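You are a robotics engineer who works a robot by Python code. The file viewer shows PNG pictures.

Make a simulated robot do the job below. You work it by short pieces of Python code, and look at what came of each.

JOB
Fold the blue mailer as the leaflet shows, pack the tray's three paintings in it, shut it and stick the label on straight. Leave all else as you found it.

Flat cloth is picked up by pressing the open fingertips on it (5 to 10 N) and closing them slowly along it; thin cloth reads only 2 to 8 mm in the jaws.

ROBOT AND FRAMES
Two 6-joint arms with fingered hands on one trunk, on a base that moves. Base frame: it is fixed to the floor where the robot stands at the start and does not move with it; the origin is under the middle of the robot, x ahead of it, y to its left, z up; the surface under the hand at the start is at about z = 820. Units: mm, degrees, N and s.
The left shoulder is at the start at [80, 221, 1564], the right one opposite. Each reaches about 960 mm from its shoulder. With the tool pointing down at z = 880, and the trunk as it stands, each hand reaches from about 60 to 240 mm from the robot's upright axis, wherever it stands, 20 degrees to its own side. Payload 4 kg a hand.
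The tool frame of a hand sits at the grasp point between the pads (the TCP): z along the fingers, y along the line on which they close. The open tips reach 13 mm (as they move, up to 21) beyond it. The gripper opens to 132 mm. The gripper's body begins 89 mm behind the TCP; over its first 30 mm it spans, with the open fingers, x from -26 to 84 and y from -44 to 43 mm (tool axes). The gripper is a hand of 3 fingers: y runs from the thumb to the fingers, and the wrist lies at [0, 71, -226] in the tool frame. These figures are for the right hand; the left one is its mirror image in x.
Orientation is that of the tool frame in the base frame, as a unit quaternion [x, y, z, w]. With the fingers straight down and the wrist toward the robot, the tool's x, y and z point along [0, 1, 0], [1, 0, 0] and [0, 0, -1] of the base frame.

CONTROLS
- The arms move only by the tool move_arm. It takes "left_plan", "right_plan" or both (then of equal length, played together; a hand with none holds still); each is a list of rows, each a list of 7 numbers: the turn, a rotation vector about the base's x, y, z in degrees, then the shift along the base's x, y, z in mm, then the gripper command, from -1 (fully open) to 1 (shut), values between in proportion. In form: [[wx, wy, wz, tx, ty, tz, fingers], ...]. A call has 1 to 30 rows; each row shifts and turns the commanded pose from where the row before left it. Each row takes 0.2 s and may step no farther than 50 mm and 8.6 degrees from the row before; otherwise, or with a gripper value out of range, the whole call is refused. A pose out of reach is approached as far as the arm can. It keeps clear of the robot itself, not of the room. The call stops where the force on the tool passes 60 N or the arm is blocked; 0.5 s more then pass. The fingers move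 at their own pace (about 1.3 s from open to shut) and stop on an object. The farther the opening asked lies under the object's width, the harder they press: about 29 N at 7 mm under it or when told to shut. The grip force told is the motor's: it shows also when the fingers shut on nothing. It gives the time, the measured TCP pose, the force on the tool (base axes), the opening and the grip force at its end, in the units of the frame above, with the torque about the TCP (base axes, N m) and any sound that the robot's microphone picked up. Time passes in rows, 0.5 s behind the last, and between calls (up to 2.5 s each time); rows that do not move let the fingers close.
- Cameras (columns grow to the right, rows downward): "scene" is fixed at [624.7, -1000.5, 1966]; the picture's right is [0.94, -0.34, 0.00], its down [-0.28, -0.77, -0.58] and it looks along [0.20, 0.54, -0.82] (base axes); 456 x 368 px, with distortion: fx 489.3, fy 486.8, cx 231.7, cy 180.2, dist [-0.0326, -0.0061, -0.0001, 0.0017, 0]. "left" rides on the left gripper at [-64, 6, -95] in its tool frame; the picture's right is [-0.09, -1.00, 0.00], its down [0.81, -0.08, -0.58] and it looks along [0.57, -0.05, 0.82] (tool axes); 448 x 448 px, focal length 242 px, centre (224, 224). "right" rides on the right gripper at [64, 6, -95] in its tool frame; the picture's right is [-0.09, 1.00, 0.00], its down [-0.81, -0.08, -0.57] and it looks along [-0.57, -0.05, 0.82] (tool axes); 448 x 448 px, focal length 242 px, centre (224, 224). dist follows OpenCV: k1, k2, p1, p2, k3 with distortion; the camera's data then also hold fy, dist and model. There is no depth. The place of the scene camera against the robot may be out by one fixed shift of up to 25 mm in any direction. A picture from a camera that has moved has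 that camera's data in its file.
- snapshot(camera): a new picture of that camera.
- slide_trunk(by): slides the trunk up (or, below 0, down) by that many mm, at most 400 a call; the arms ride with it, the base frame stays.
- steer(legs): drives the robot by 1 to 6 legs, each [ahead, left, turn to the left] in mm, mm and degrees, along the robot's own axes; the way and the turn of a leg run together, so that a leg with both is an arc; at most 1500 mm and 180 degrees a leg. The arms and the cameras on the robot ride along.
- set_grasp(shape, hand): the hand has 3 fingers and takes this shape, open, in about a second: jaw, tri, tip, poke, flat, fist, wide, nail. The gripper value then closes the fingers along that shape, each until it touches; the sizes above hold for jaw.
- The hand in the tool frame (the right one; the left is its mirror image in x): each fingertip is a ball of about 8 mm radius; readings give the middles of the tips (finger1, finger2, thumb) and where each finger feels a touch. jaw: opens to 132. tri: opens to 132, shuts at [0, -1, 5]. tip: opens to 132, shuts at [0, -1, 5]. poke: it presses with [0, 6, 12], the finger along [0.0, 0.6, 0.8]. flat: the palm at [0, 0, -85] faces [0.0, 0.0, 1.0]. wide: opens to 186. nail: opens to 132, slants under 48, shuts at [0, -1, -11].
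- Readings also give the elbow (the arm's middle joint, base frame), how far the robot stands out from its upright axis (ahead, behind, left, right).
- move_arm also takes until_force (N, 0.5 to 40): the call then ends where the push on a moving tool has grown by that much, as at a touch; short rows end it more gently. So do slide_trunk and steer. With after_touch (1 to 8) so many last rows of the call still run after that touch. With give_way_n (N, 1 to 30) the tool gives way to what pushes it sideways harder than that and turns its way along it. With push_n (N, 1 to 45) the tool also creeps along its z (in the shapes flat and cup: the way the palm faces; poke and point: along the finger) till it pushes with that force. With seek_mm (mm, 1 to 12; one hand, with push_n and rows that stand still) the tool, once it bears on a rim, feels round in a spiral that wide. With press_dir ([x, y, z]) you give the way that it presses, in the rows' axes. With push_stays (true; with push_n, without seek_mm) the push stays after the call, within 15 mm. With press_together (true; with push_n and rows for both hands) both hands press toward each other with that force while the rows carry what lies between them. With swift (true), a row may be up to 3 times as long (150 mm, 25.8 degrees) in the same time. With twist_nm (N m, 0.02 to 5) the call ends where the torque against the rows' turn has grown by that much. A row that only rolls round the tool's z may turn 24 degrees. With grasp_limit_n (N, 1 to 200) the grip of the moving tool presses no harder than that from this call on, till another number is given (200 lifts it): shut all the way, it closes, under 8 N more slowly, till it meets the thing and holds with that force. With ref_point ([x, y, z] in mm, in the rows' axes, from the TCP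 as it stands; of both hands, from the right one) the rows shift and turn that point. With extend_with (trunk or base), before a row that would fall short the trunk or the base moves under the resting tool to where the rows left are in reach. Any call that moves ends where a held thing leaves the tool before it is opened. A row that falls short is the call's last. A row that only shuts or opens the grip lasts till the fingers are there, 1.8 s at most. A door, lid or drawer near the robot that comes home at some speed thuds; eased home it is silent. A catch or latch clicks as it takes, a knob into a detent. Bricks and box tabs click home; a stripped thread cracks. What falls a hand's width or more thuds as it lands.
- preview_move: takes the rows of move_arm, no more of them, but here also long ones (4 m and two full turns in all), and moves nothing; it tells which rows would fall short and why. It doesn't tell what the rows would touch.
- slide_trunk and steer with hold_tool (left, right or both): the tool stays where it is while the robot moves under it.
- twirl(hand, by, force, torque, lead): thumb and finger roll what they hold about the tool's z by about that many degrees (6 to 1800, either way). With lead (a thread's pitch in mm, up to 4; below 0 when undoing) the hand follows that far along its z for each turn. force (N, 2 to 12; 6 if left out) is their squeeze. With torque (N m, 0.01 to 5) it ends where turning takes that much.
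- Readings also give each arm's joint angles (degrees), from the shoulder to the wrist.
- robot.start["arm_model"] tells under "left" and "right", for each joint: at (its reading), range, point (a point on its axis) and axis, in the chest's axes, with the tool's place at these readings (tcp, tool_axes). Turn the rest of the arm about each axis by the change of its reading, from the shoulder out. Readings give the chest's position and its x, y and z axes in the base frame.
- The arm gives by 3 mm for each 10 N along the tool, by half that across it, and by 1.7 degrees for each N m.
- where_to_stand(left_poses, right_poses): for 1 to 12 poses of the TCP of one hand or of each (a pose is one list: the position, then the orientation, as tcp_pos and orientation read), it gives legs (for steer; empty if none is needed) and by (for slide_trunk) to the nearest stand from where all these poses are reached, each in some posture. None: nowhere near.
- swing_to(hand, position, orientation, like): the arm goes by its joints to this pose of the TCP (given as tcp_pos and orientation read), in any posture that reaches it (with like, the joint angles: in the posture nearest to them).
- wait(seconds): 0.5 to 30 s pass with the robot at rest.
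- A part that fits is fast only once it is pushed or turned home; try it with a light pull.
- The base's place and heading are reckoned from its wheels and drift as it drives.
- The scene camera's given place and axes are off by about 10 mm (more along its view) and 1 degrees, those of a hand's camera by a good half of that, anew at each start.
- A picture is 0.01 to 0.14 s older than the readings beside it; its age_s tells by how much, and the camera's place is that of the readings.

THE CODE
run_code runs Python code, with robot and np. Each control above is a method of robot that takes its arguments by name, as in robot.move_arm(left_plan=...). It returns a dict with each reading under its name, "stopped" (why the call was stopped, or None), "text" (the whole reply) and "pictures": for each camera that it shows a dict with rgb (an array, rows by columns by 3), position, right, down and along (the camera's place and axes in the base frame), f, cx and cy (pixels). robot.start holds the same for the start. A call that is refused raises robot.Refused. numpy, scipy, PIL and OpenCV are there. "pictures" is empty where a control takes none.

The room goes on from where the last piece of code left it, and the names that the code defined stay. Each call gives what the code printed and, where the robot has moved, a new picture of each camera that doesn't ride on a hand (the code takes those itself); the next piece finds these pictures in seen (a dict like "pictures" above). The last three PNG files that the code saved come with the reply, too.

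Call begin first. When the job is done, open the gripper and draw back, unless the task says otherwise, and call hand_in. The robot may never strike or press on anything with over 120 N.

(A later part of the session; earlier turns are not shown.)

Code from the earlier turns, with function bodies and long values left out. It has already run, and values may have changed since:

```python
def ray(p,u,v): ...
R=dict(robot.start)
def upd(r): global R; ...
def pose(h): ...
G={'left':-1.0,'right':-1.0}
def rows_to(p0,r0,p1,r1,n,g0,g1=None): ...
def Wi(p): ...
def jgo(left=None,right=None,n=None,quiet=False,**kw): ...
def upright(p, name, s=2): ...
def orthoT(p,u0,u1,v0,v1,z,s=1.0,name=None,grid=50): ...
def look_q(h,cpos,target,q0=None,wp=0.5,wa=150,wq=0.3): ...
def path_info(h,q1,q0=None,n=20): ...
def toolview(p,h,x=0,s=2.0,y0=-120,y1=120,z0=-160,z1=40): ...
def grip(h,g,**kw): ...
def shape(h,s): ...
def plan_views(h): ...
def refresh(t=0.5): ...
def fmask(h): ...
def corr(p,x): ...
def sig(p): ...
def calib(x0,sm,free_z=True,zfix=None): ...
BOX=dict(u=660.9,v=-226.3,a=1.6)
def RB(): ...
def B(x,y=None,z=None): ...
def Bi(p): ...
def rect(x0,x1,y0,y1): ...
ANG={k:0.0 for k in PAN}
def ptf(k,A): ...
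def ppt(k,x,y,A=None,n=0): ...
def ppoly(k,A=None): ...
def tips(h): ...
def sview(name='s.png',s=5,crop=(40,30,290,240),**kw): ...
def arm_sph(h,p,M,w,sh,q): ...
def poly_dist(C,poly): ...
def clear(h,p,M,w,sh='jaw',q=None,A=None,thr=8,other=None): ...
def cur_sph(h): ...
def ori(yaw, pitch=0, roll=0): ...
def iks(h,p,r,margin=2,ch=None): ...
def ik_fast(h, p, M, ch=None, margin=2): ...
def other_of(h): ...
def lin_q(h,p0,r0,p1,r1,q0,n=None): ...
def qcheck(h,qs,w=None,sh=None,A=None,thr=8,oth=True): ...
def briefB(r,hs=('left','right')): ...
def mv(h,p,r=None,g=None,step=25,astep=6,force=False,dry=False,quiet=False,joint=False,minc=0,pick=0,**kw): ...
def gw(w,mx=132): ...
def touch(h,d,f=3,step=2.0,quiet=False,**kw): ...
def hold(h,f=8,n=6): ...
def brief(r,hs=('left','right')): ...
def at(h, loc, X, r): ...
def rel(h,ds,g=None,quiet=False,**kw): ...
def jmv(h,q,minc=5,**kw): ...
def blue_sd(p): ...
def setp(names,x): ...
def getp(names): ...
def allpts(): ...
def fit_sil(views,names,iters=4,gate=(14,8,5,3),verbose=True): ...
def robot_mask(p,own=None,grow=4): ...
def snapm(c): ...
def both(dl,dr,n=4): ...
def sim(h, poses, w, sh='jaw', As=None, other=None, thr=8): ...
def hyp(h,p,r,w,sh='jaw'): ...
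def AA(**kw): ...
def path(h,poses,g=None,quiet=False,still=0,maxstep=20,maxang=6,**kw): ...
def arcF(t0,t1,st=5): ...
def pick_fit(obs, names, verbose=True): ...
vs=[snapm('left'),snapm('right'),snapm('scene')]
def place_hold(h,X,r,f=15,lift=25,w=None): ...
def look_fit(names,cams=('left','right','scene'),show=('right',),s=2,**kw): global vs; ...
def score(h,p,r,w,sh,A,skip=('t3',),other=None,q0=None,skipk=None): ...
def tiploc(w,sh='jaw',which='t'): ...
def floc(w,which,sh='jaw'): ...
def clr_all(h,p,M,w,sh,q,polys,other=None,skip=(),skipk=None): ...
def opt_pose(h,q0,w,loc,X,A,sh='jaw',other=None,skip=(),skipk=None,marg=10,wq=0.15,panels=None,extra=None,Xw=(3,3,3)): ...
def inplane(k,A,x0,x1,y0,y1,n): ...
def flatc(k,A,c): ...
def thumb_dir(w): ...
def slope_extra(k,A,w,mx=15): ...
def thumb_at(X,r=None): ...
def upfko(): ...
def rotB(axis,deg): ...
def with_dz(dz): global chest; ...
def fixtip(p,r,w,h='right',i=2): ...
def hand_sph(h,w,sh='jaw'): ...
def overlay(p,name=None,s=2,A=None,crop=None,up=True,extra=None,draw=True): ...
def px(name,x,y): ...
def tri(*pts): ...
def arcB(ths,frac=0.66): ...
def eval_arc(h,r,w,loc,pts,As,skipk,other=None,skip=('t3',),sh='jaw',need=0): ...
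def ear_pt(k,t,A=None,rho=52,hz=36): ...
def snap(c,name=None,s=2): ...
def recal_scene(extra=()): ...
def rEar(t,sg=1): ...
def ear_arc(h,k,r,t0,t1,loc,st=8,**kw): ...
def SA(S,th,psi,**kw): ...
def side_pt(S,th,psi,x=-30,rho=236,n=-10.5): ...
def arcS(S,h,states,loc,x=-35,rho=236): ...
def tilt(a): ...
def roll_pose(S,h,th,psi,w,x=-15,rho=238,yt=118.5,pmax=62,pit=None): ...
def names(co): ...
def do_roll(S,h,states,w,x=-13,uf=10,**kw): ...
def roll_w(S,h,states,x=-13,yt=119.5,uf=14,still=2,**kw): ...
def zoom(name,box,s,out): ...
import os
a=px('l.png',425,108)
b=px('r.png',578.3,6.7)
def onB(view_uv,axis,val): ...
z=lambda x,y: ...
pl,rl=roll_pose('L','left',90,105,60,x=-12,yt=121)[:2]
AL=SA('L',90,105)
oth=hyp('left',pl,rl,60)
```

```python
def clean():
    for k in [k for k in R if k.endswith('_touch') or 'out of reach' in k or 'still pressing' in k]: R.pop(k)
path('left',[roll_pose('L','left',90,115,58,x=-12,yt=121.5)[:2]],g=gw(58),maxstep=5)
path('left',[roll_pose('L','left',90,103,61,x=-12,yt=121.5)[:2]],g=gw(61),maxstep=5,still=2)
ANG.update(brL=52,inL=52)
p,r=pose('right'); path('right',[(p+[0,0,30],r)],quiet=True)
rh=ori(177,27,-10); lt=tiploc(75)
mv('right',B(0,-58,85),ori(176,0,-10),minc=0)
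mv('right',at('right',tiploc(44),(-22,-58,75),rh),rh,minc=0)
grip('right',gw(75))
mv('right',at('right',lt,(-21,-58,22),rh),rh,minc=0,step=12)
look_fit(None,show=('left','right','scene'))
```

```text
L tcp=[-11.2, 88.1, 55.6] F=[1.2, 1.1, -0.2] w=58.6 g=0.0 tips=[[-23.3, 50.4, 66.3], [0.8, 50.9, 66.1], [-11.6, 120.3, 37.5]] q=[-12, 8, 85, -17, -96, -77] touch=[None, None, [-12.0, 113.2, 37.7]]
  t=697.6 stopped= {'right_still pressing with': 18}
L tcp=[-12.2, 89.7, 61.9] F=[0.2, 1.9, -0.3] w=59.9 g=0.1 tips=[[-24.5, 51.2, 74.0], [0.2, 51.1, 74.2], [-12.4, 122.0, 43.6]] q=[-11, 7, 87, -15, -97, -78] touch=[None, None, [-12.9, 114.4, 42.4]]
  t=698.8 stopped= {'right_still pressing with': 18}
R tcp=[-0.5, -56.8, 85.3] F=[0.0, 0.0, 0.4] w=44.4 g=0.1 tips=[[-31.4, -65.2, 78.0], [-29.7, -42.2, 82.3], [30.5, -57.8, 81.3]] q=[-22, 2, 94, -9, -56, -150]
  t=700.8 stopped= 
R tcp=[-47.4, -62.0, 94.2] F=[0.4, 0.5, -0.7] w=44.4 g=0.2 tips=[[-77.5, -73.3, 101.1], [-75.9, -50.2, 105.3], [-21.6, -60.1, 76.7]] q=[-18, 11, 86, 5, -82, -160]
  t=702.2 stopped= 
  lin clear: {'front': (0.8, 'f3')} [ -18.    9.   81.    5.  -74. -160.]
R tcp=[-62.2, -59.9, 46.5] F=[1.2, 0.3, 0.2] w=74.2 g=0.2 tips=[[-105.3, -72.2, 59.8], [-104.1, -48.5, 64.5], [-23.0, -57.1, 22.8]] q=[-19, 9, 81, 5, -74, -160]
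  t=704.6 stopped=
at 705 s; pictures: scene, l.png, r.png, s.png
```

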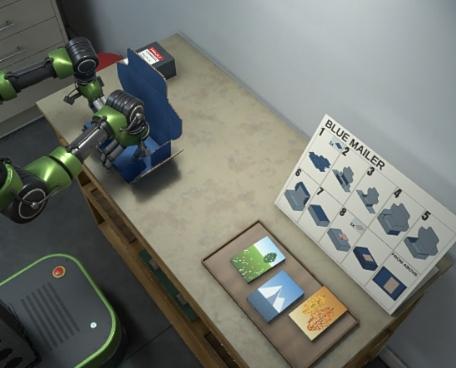

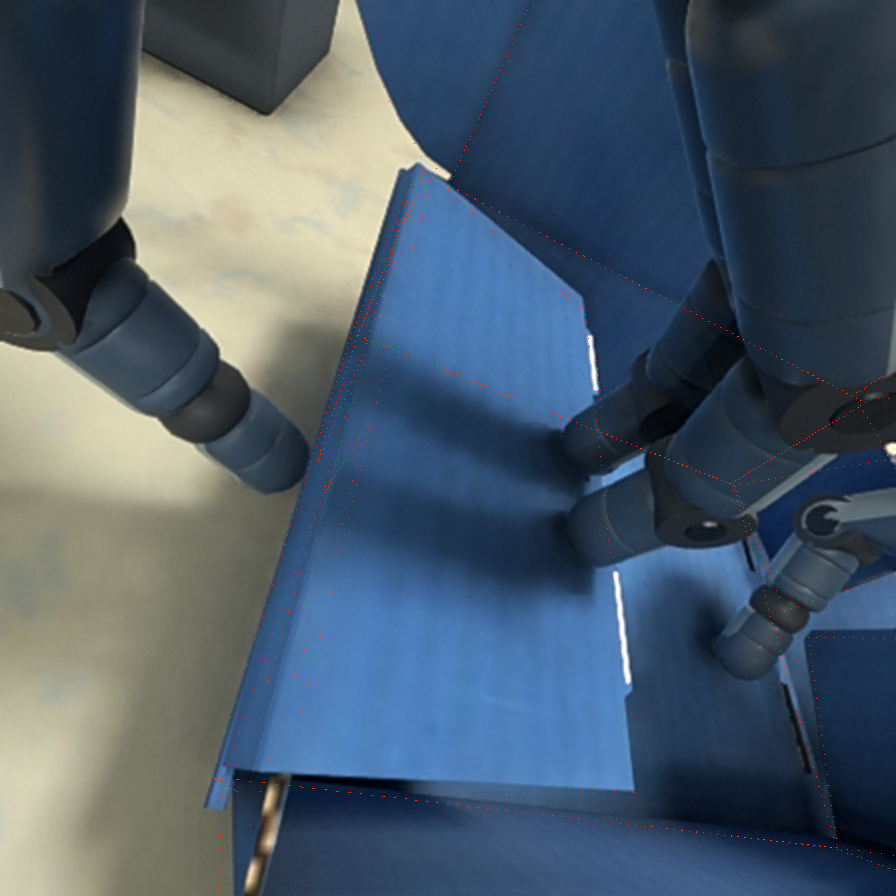

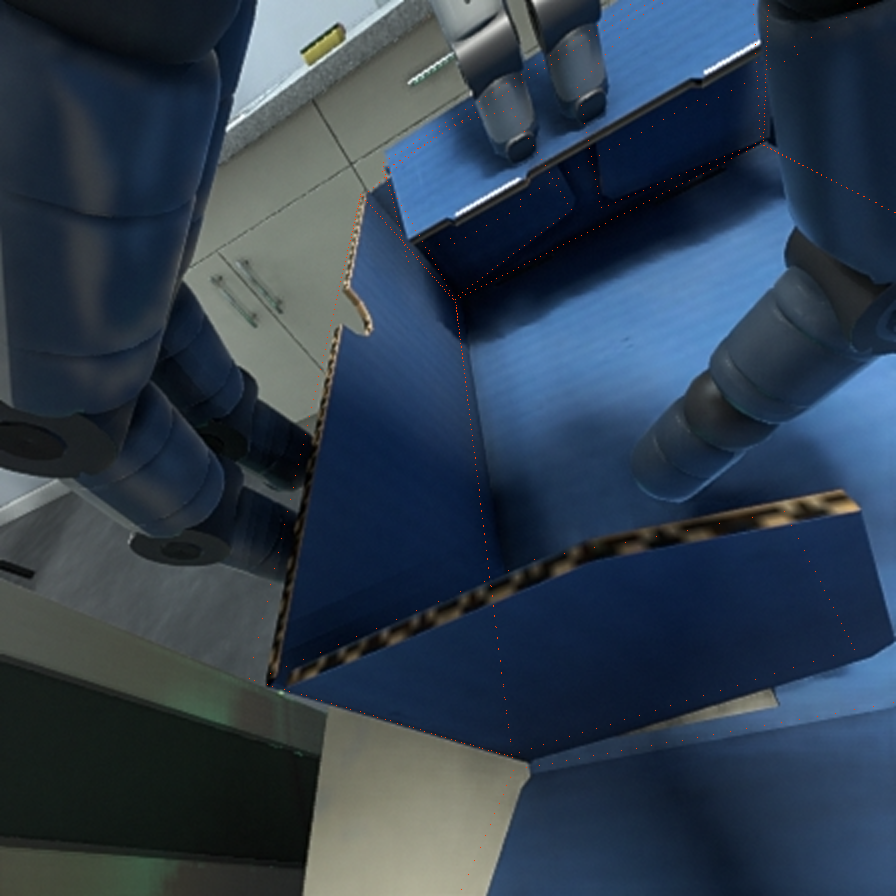

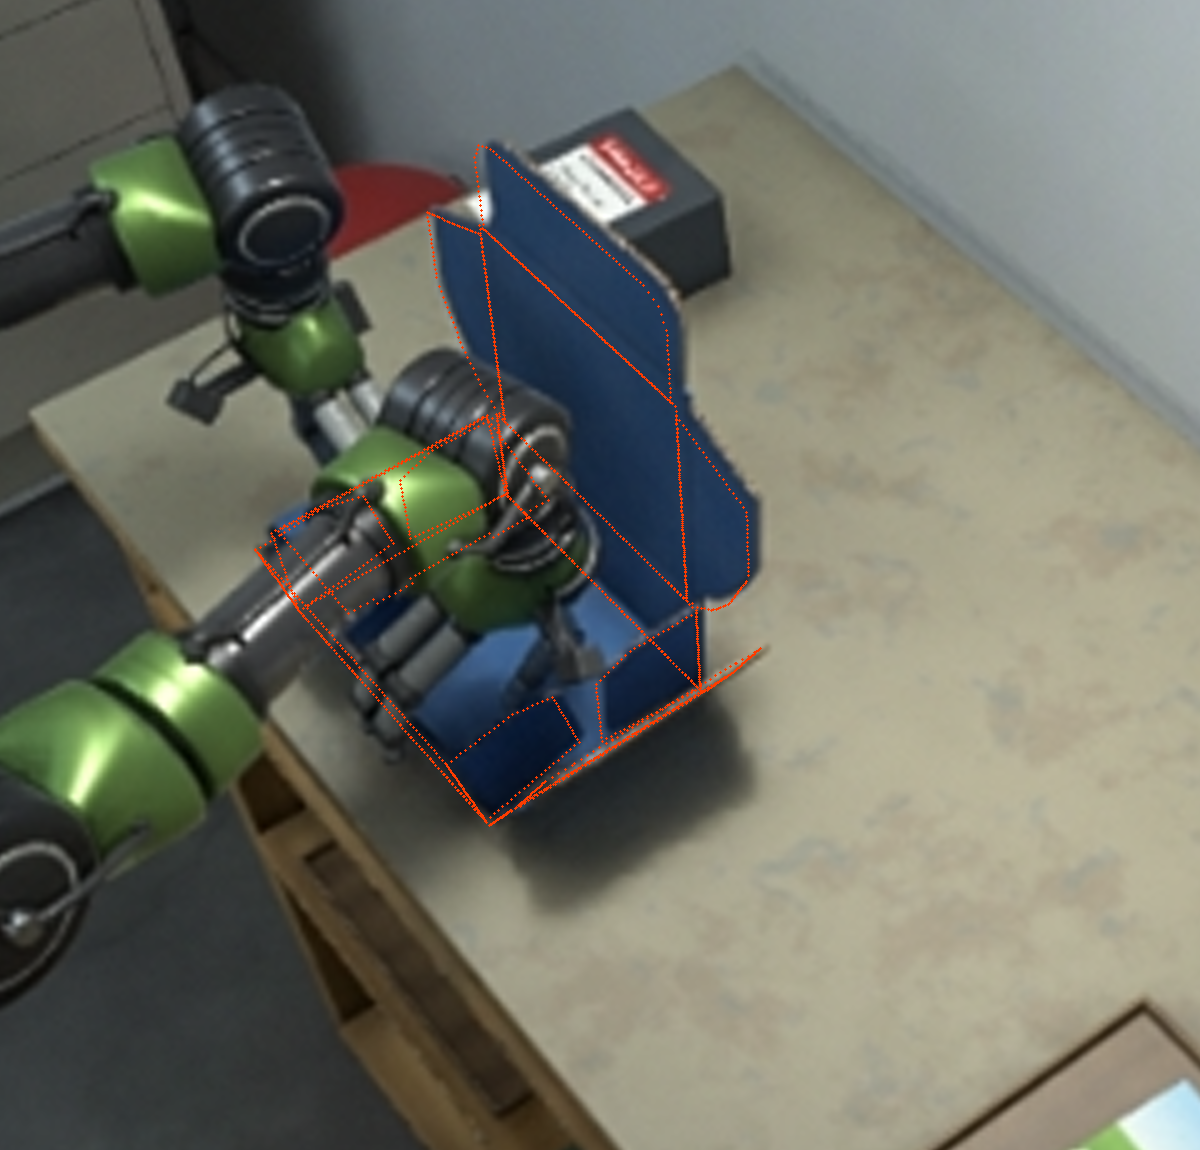

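```python
clean()
touch('right',[0,0,-16],3,1.5)
dn=[0,0,-1]
rr=upd(robot.move_arm(right_plan=[[0,0,0,0,0,0,G['right']]]*6,push_n=12,press_dir=dn,push_stays=True)); brief(rr)
look_fit(['u','v','a','back','front','sideR'],show=('left','right','scene'))
```

```text
R tcp=[-61.6, -59.3, 37.9] F=[-0.8, 0.9, 1.9] w=73.7 g=0.1 tips=[[-104.7, -71.6, 51.1], [-103.5, -47.9, 55.8], [-22.3, -56.5, 14.3]] q=[-19, 9, 79, 5, -72, -160] touch=[None, None, [-23.3, -60.3, 2.9]]
  t=706.7 stopped=stopped in row 8 (right hand): the force on the tool changed by as much as was asked; the  
L tcp=[-11.6, 87.5, 62.6] F=[0.2, 0.1, 0.2] w=59.5 g=0.0 tips=[[-23.9, 49.1, 74.9], [0.8, 48.9, 75.1], [-11.3, 118.9, 43.8]] q=[-11, 7, 87, -15, -97, -78]
R tcp=[-59.7, -59.0, 37.0] F=[-0.9, -1.1, 9.3] w=72.6 g=0.2 tips=[[-103.1, -71.2, 49.5], [-101.9, -47.5, 54.3], [-21.9, -56.6, 15.3]] q=[-19, 9, 79, 5, -71, -160] touch=[None, None, [-22.9, -59.3, 3.2]]
  t=708.5 stopped= {'right_still pressing with': 12}
fit {'u': 612.1, 'v': -208.2, 'a': 2.7, 'back': 84.4, 'front': 83.1, 'sideR': 55.1} n [64, 31, 130] rms 1.01
at 709 s; pictures: scene, l.png, r.png, s.png
```

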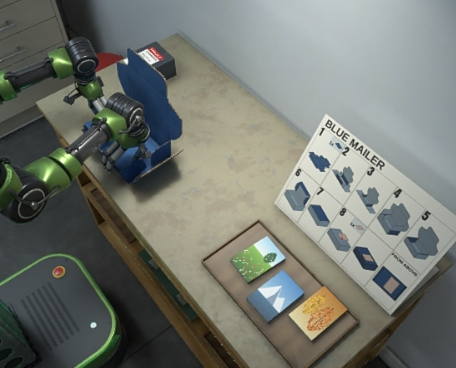

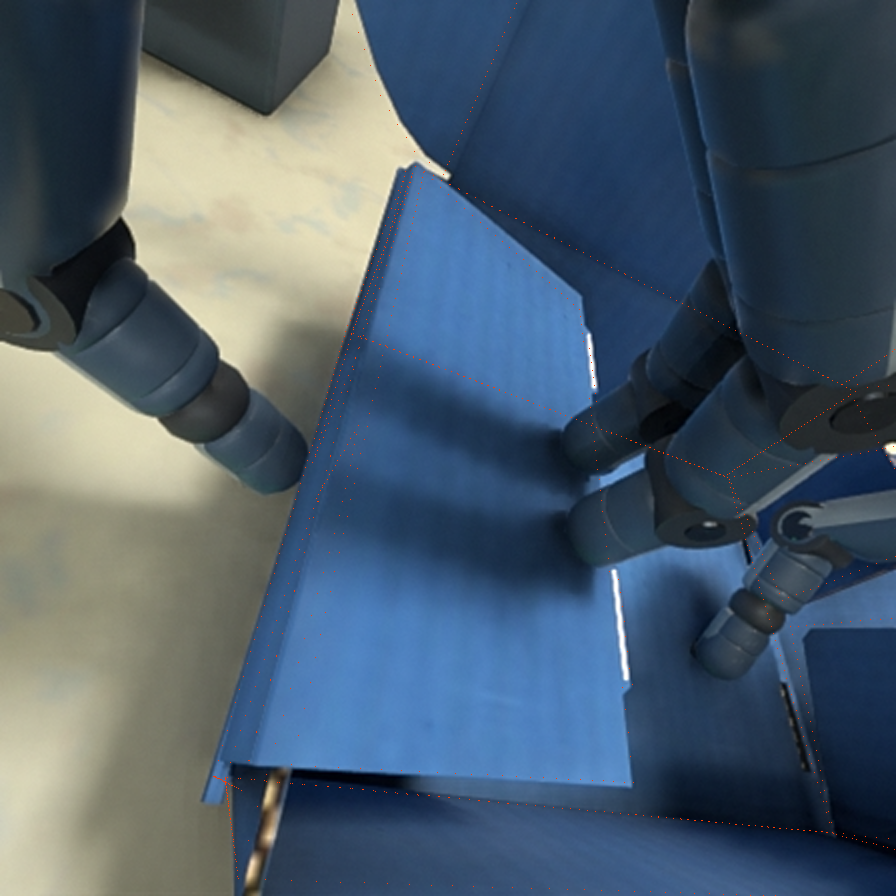

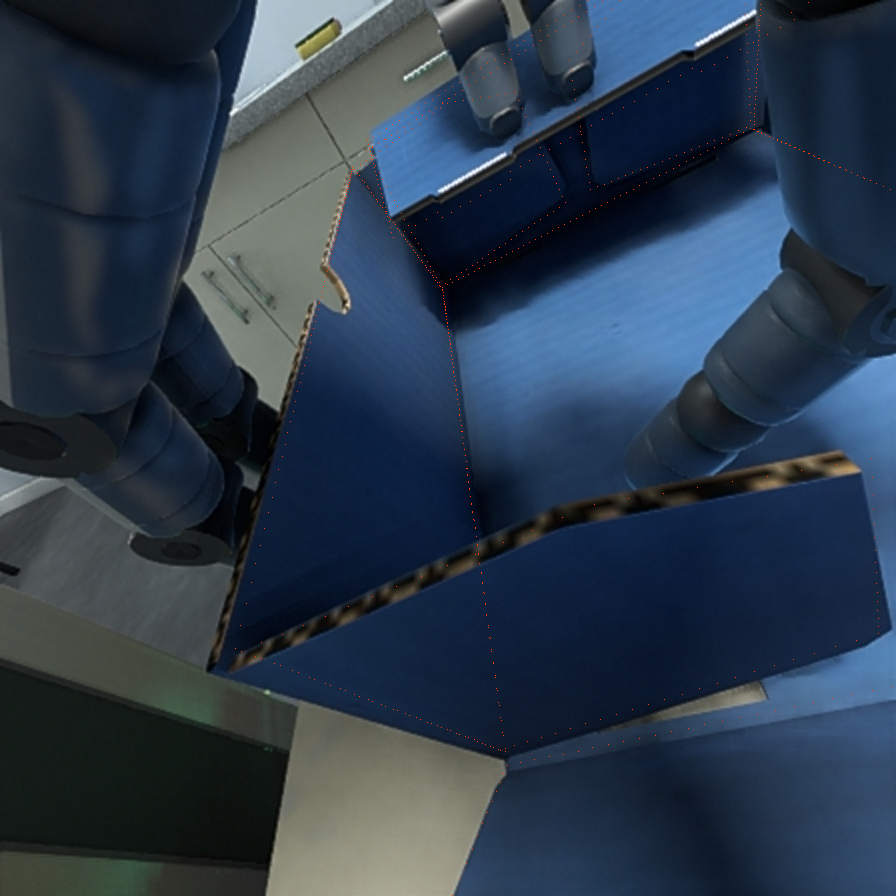

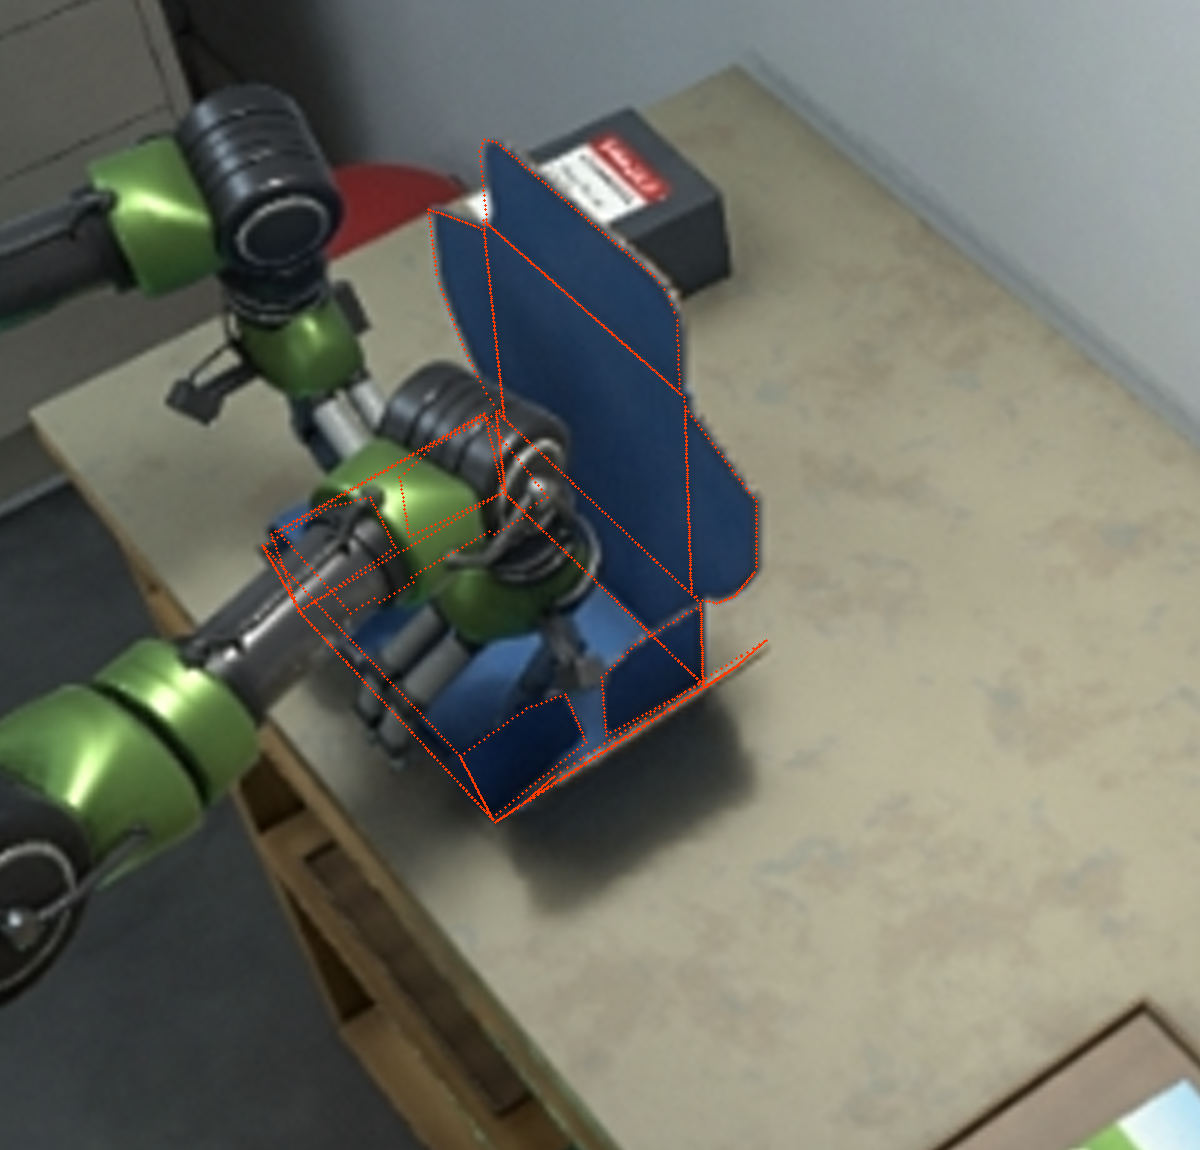

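```python
ANG['front']=80
def close_about_thumb(h,w0,w1,f=12,n=2,**kw):
    p,r=pose(h); d=r.apply(tiploc(w0)-tiploc(w1))
    G[h]=gw(w1); clean()
    rr=upd(robot.move_arm(**{h+'_plan':[[0,0,0,*map(float,d/n),G[h]]]*n+[[0,0,0,0,0,0,G[h]]]*4},push_n=f,press_dir=[0,0,-1],push_stays=True,**kw)); brief(rr,[h]); return rr
close_about_thumb('right',75,68,grasp_limit_n=20)
close_about_thumb('right',68,62)
close_about_thumb('right',62,57)
ANG['front']=88
look_fit(None,show=('left','right','scene'))
```

```text
R tcp=[-60.7, -57.8, 35.2] F=[-3.0, -0.3, 8.6] w=64.8 g=0.0 tips=[[-102.0, -69.8, 46.6], [-100.5, -46.2, 50.8], [-26.1, -57.0, 14.4]] q=[-19, 10, 78, 5, -71, -161] touch=[None, None, [-27.8, -59.2, 3.2]]
  t=710.4 stopped= {'right_still pressing with': 12}
R tcp=[-58.8, -58.2, 33.2] F=[-2.9, -1.1, 12.0] w=58.2 g=0.1 tips=[[-96.9, -69.5, 43.3], [-95.3, -47.2, 47.7], [-28.1, -56.6, 14.3]] q=[-19, 10, 77, 5, -70, -161] touch=[None, None, [-30.3, -60.1, 2.7]]
  t=712.2 stopped= {'right_still pressing with': 12}
R tcp=[-57.0, -58.7, 33.7] F=[-5.6, -0.3, 12.5] w=55.8 g=0.1 tips=[[-92.9, -70.8, 43.2], [-91.7, -46.8, 46.9], [-26.3, -57.1, 14.8]] q=[-18, 10, 77, 5, -71, -161] touch=[None, None, [-27.1, -59.8, 3.8]]
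  t=714.1 stopped= {'right_still pressing with': 12}
at 715 s; pictures: scene, l.png, r.png, s.png
```

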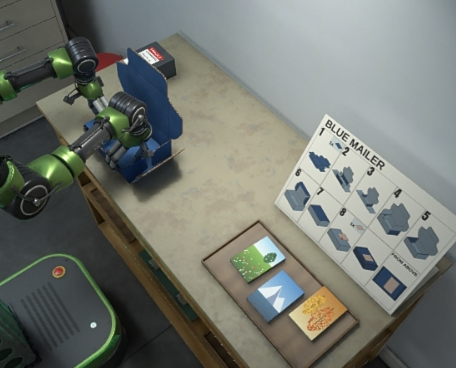

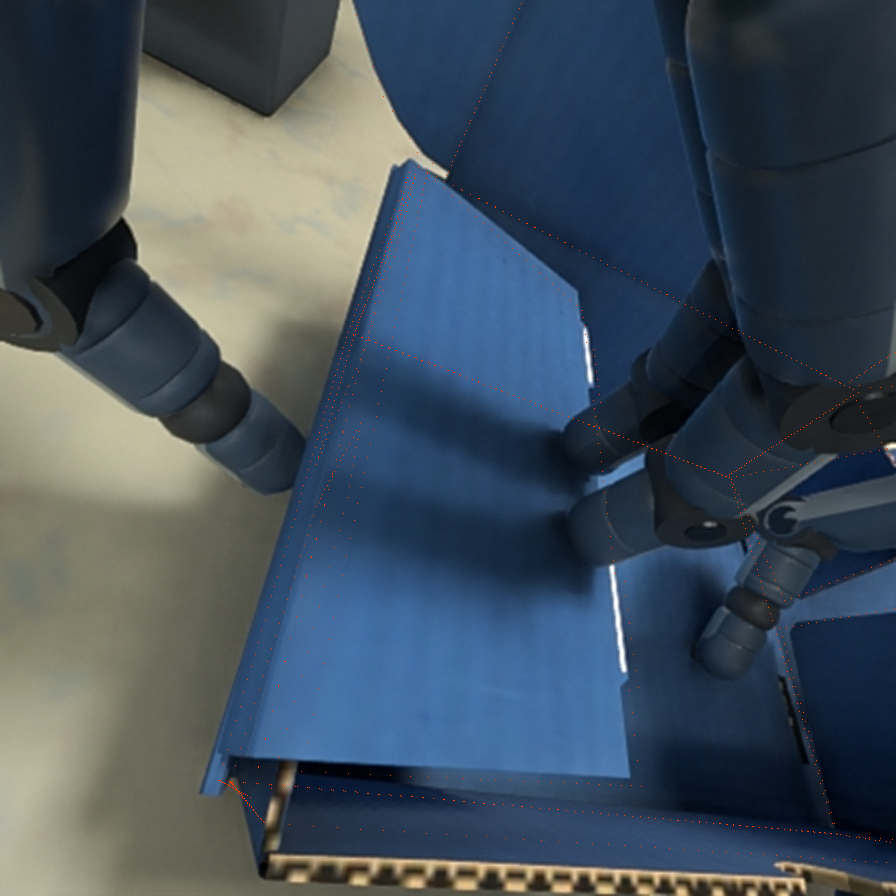

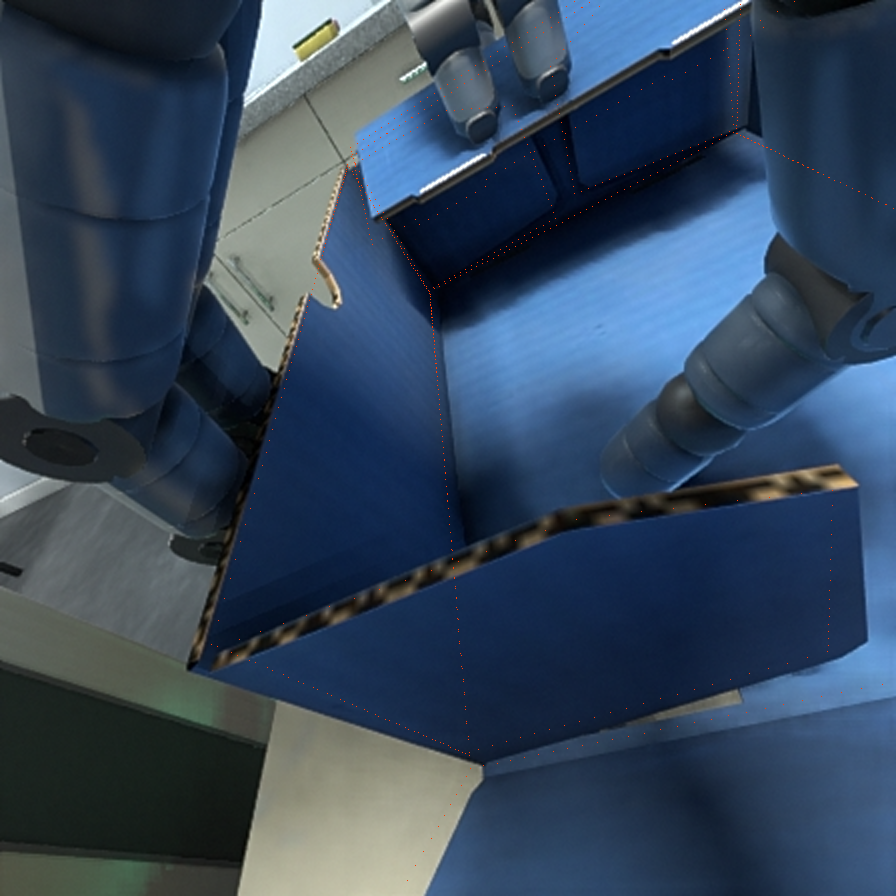

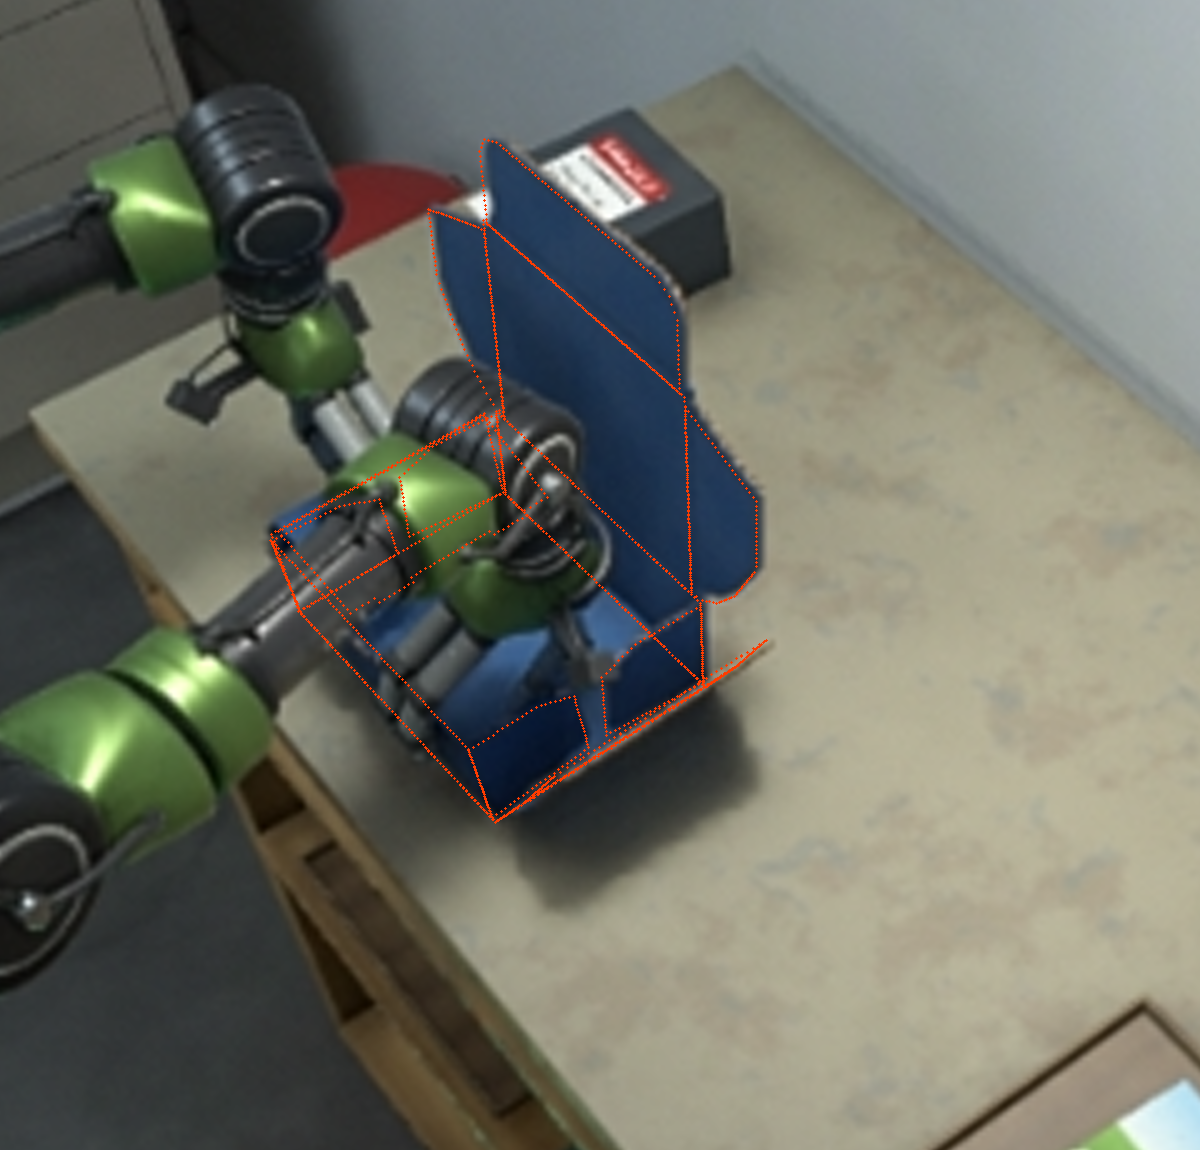

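```python
close_about_thumb('right',57,51)
close_about_thumb('right',51,45)
look_fit(None,show=('left','right'))
```

```text
R tcp=[-55.7, -58.0, 31.2] F=[-1.3, -0.5, 0.9] w=48.3 g=0.1 tips=[[-88.4, -70.0, 39.3], [-87.7, -46.3, 43.8], [-30.0, -56.5, 14.4]] q=[-18, 11, 76, 5, -70, -161] touch=[None, None, [-33.1, -59.5, 3.7]]
  t=715.9 stopped=stopped in row 4 (right hand): the held thing left the tool; the commanded pose is now the 
R tcp=[-52.9, -58.4, 28.6] F=[-4.0, -0.4, 12.0] w=41.3 g=0.1 tips=[[-82.7, -70.1, 36.3], [-81.1, -46.1, 39.3], [-31.8, -57.1, 15.2]] q=[-18, 11, 74, 5, -70, -161] touch=[None, None, [-34.5, -60.3, 4.3]]
  t=717.8 stopped= {'right_still pressing with': 12}
at 718 s; pictures: scene, l.png, r.png
```

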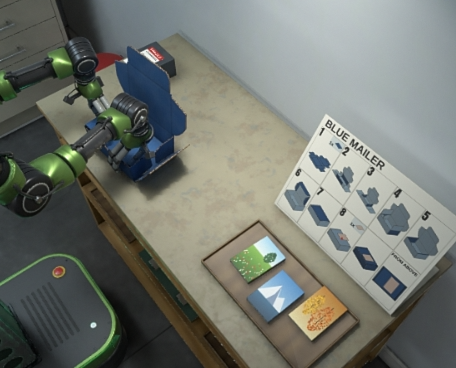

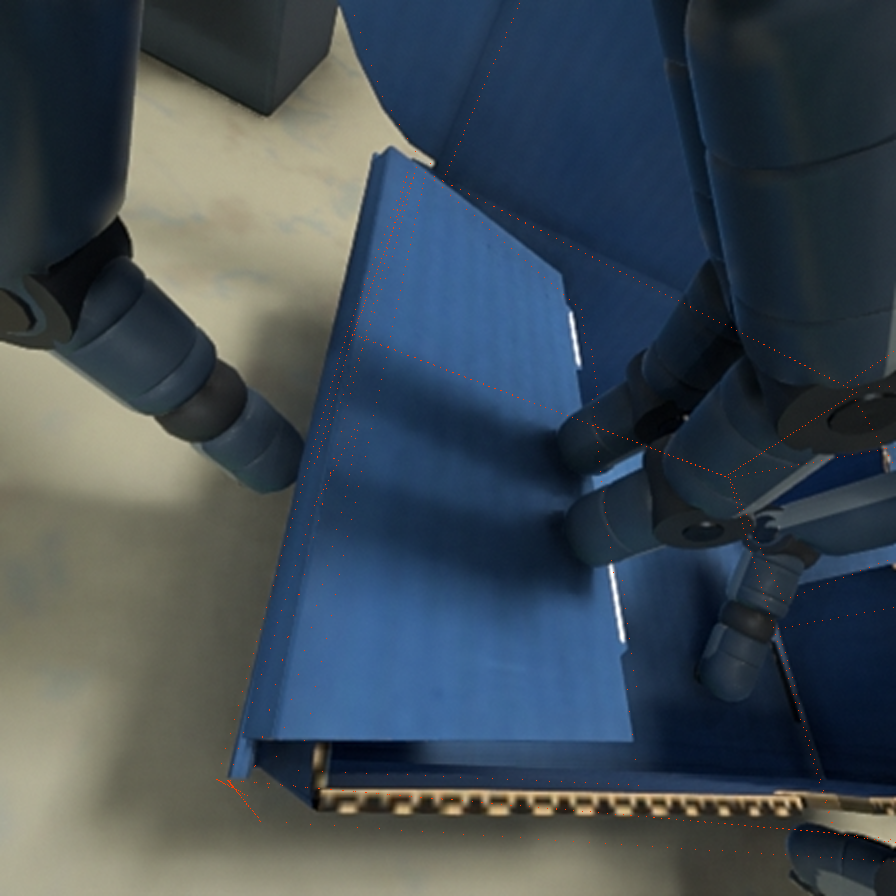

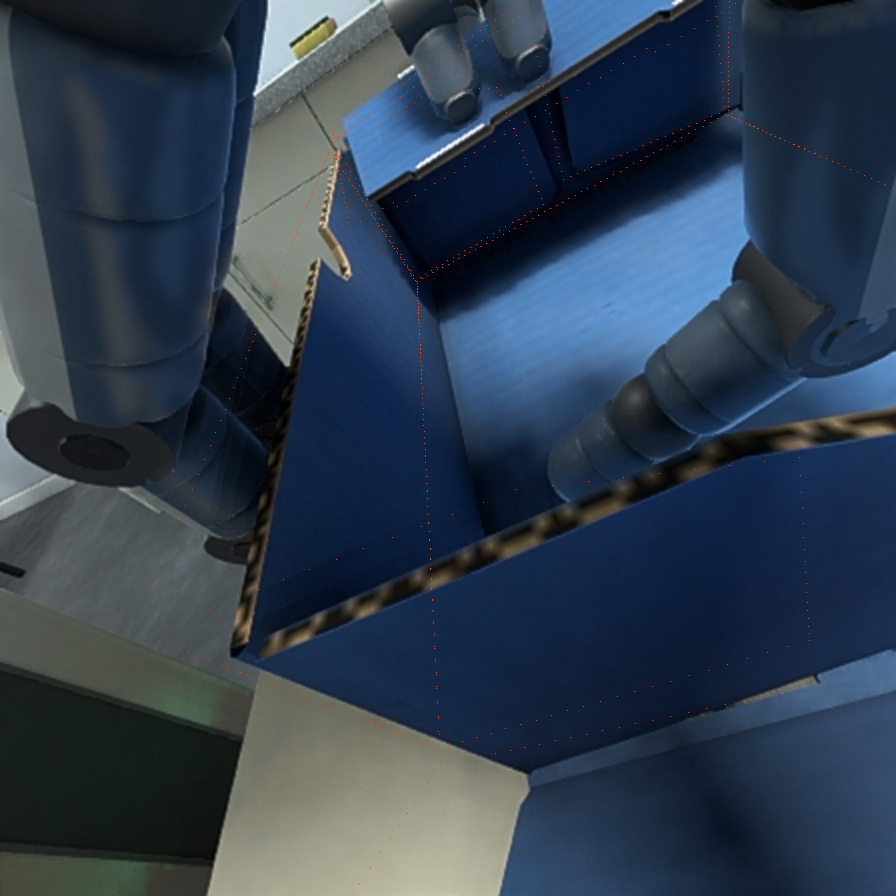

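```python
ANG.update(front=86,sideL=85,brL=55,inL=55)
pick_fit([(*px('r.png',528,772),'base',(-77,-106)),(*px('r.png',430,283),'base',(-77,106)),(*px('r.png',730,110),'base',(77,106)),
 (*px('r.png',243,655),'front',(-147,-106)),(*px('r.png',338,152),'front',(-147,106)),(*px('l.png',320,803),'front',(-147,106)),(*px('l.png',780,803),'front',(-147,106),(-147,-106)),
 (*px('l.png',253,765),'base',(-77,108.5)),(*px('l.png',238,778),'sideL',(-77,180)),(*px('l.png',378,155),'sideL',(77,180)),
 (*px('l.png',632,740),'inL',(-71,257)),(*px('l.png',562,272),'inL',(71,257)),(*px('r.png',370,198),'inL',(-71,257))],['u','v','a','front','sideL','inL'])
overlay(vs[0],'l.png'); overlay(vs[1],'r.png'); overlay(vs[2],'s.png',5,crop=(30,20,270,250)); brief(R)
```

```text
{'u': 622.7, 'v': -208.9, 'a': 6.8, 'front': 87.3, 'sideL': 83.0, 'inL': 53.1} [-0.2 -0.1  3.7 -1.9  0.   0.1  2.9  2.   2.8  0.  -2.  -0.   2.8  0.5
 -1.3 -0.6  3.   5.   2.2 -3.1  0.9  2.  -2.7  3.2 -3.8]
L tcp=[-17.8, 90.6, 64.5] F=[-0.0, 0.3, 0.6] w=59.8 g=0.0 tips=[[-33.6, 53.4, 76.8], [-9.8, 52.7, 76.2], [-14.6, 121.0, 45.5]] q=[-11, 7, 87, -15, -97, -78] touch=[None, None, [-14.9, 114.0, 47.0]]
R tcp=[-67.4, -52.4, 28.6] F=[-4.0, -0.1, 12.0] w=41.3 g=0.1 tips=[[-97.9, -61.9, 36.3], [-94.6, -38.1, 39.3], [-46.3, -52.6, 15.2]] q=[-18, 11, 74, 5, -70, -161] touch=[None, None, [-49.2, -55.6, 4.3]]
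  t=717.8 stopped= {'right_still pressing with': 12}
at 718 s; pictures: l.png, r.png, s.png
```

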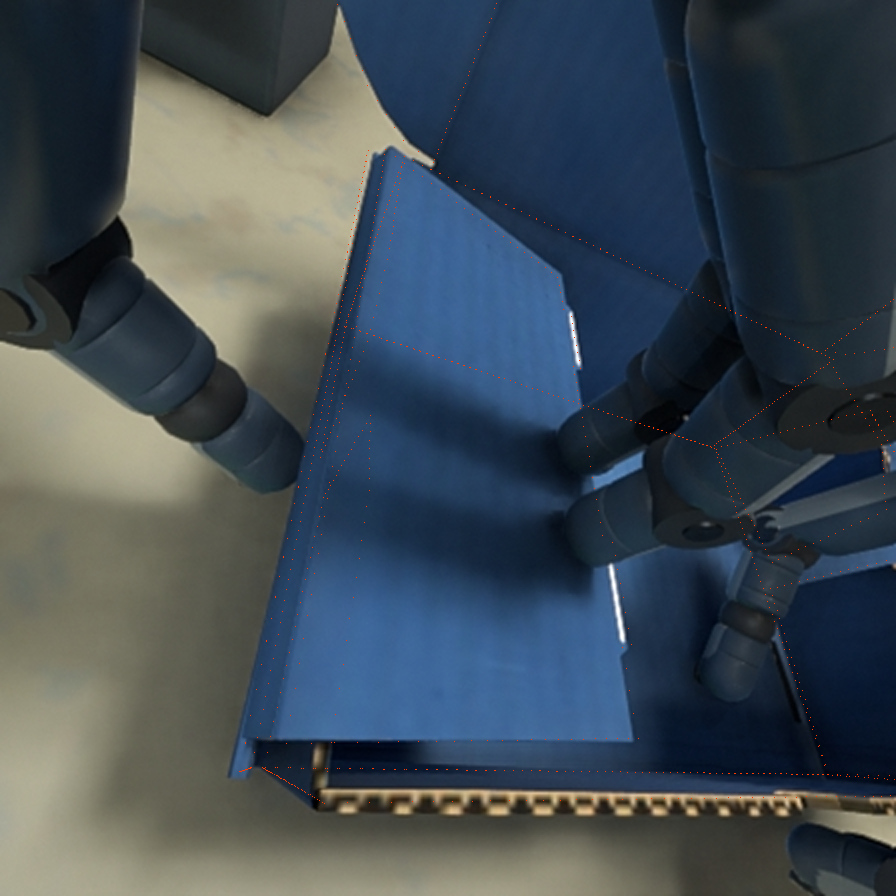

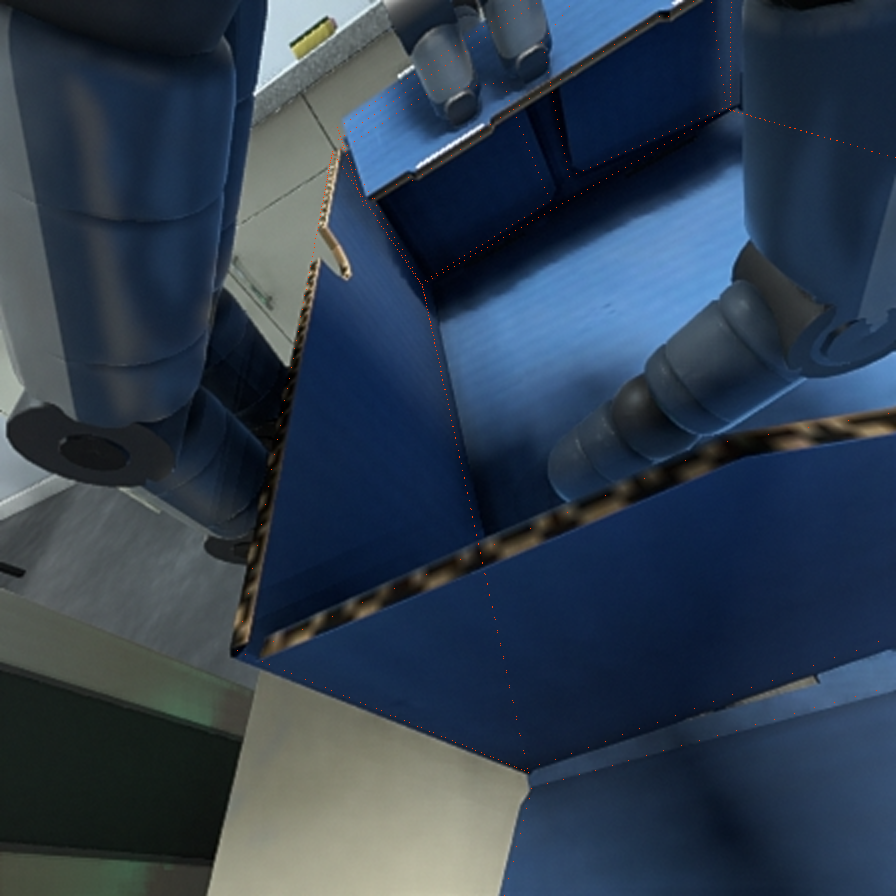

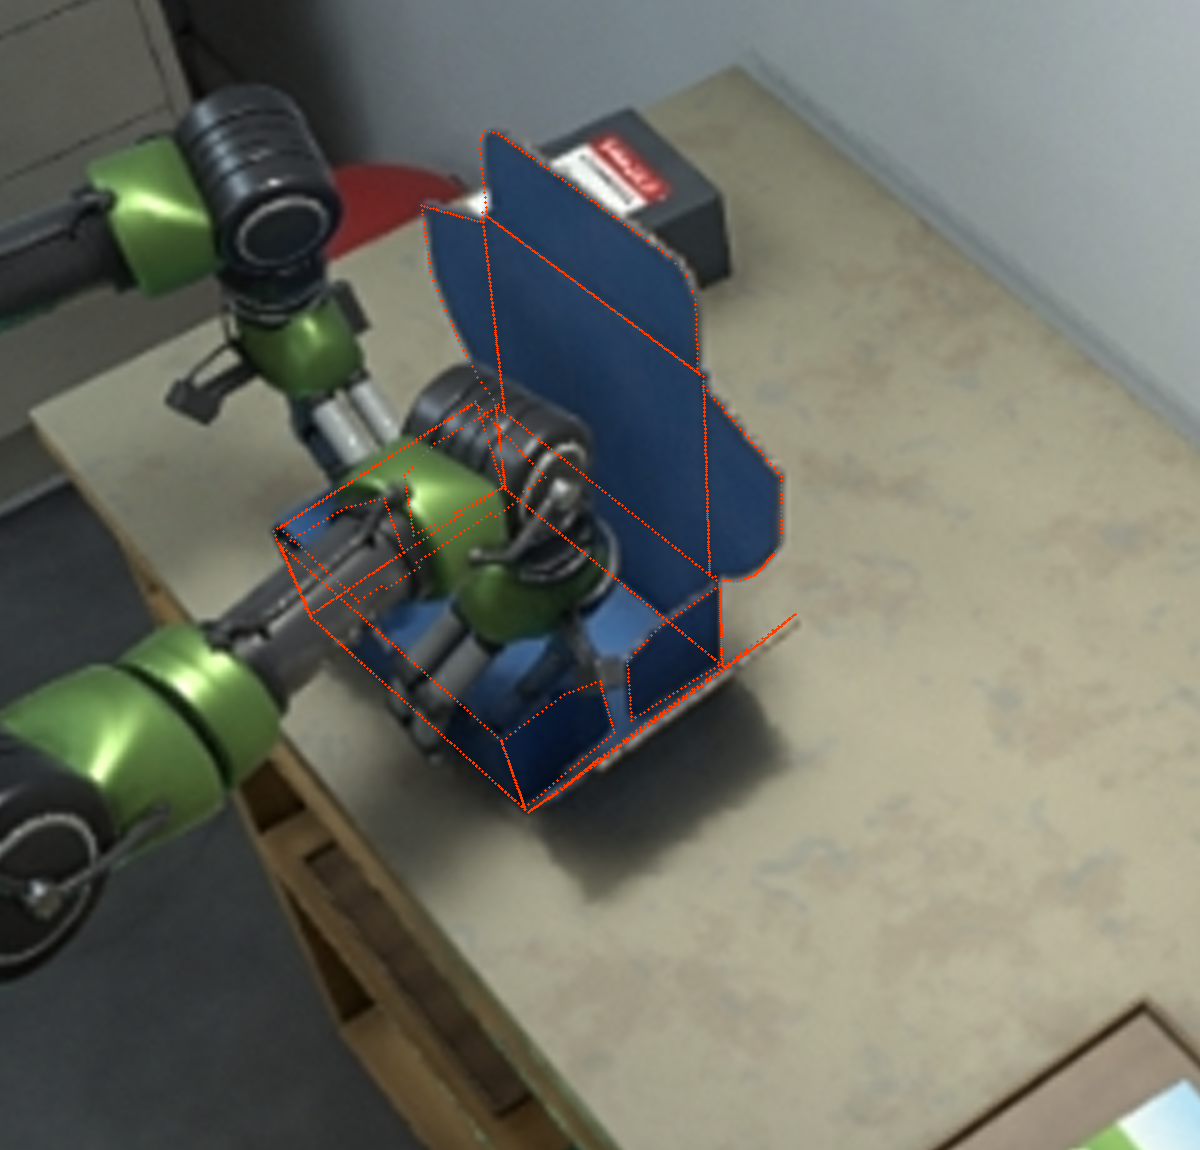

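```python
clean()
ps_=[roll_pose('L','left',90,100,60,x=-20,yt=118,pit=22)[:2]]
print(roll_pose('L','left',90,100,60,x=-20,yt=118,pit=22)[2:])
for ps,w_,pt in [(105,56,16),(113,52,13),(121,48,10),(129,44,8),(137,40,8),(145,35,8),(155,28,8),(165,20,8),(180,9,8)]:
    q_=roll_pose('L','left',90,ps,w_,x=-20,pit=pt); print(ps,w_,q_[2].round(1),q_[3].round(1),end=' ')
    sim('left',[q_[:2]],w_,As=[SA('L',90,ps)],other=cur_sph('right'),thr=0)
```

```text
(array([-20.        ,  51.0440725 ,  77.68269407]), array([-20.        , 122.81183589,  49.76517023]), 22)
105 56 [-20.   51.1  72.9] [-20.  121.5  53.7] 0 [-20.  87.  68.] [ -16    9   86  -23 -103  -70] {}
113 52 [-20.   51.9  65.2] [-20.  119.4  50.7] 0 [-20.  86.  63.] [ -18    9   84  -25 -104  -69] {}
121 48 [-20.   53.8  57.8] [-20.  118.   47.5] 0 [-20.  86.  57.] [ -19   10   81  -27 -104  -68] {'other': (25, 'whouse', 'whouse')}
129 44 [-20.   56.7  50.7] [-20.  117.1  43.3] 0 [-20.  87.  52.] [ -20   11   79  -29 -104  -67] {'sideL': (-0.7, 't3'), 'other': (17, 'whouse', 'whouse')}
137 40 [-20.   60.5  44.1] [-20.  116.4  37.3] 0 [-20.  88.  45.] [ -20   11   78  -29 -103  -66] {'sideL': (-1.4, 't3'), 'other': (18, 'whouse', 'whouse')}
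145 35 [-20.   65.2  38.2] [-20.  115.5  32.1] 0 [-20.  90.  39.] [ -19   11   77  -29 -102  -66] {'sideL': (-2.3, 't3'), 'other': (19, 'whouse', 'whouse')}
155 28 [-20.   72.1  31.7] [-20.  114.5  26.7] 0 [-20.  93.  33.] [ -19   11   76  -29 -101  -66] {'sideL': (-3.3, 't3'), 'other': (22, 'whouse', 'whouse')}
165 20 [-20.   79.9  26.5] [-20.  113.4  22.8] 0 [-20.  97.  29.] [ -19   11   76  -29 -101  -66] {'sideL': (-4.4, 't3')}
180 9 [-20.   93.   21.5] [-20.  114.1  19.5] 0 [-20. 104.  24.] [ -18   10   76  -29 -100  -66] {'sideL': (-3.7, 't3')}
at 718 s; pictures: none, as the robot has not moved
```

```python
def roll2(S,h,psi,zT,x=-20,yt=117.5,rho=236):
    sg=1 if S=='L' else -1
    Fp=side_pt(S,90,psi,x,rho,-9.3); Tp=np.array([x,sg*yt,zT]); D=np.linalg.norm(Fp-Tp)
    w=float(np.interp(D,[11,22.3,33.7,56.3,77,97],[0,10,20,40,60,80]))
    pt=np.degrees(np.arctan2(Fp[2]-zT,yt-sg*Fp[1]))+np.degrees(1/D)
    r=ori(-90*sg,pt); return at(h,tiploc(w),Tp,r),r,w,pt
def roll2_go(S,h,states,uf=8,still=2,dw=0,x=-20,yt=117.5,rho=236,**kw):
    p0,r0_=pose(h); rows=[]; clean()
    for ps,zT in states:
        p1,r1,w,pt=roll2(S,h,ps,zT,x,yt,rho)
        n=max(2,int(np.ceil(np.degrees((r1*r0_.inv()).magnitude())/3)))
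        rows+=rows_to(p0,r0_,p1,r1,n,gw(max(0,w-dw))); p0,r0_=p1,r1; G[h]=gw(max(0,w-dw))
    rows+=[[0,0,0,0,0,0,G[h]]]*still
    rr=upd(robot.move_arm(**{h+'_plan':rows},until_force=uf,**kw)); print('want w',round(w,1),'pitch',round(pt,1)); brief(rr,[h])
    ANG.update({'side'+S:90,'br'+S:ps/2,'in'+S:ps/2}); return rr
roll2_go('L','left',[(103,50)],grasp_limit_n=200)
roll2_go('L','left',[(114,47),(124,43)])
look_fit(None,show=('left','right'))
```

```text
want w 52.5 pitch 22.1
L tcp=[-17.7, 87.3, 66.9] F=[0.5, 2.8, -0.4] w=46.8 g=1.4 tips=[[-30.0, 56.1, 73.9], [-6.4, 57.1, 73.7], [-17.8, 114.9, 51.0]] q=[-13, 7, 87, -17, -100, -72] touch=[None, None, [-17.4, 108.1, 50.7]]
  t=719.3 stopped= {'right_still pressing with': 12}
want w 45.8 pitch 13.0
L tcp=[-20.8, 84.7, 53.6] F=[0.2, 3.5, 2.9] w=46.1 g=2.0 tips=[[-33.2, 52.3, 55.2], [-9.3, 53.9, 55.6], [-21.0, 115.0, 41.4]] q=[-18, 9, 83, -25, -103, -68] touch=[None, [-9.0, 56.9, 49.3], [-20.9, 108.4, 42.5]]
  t=721.5 stopped= {'right_still pressing with': 12}
at 721 s; pictures: scene, l.png, r.png
```

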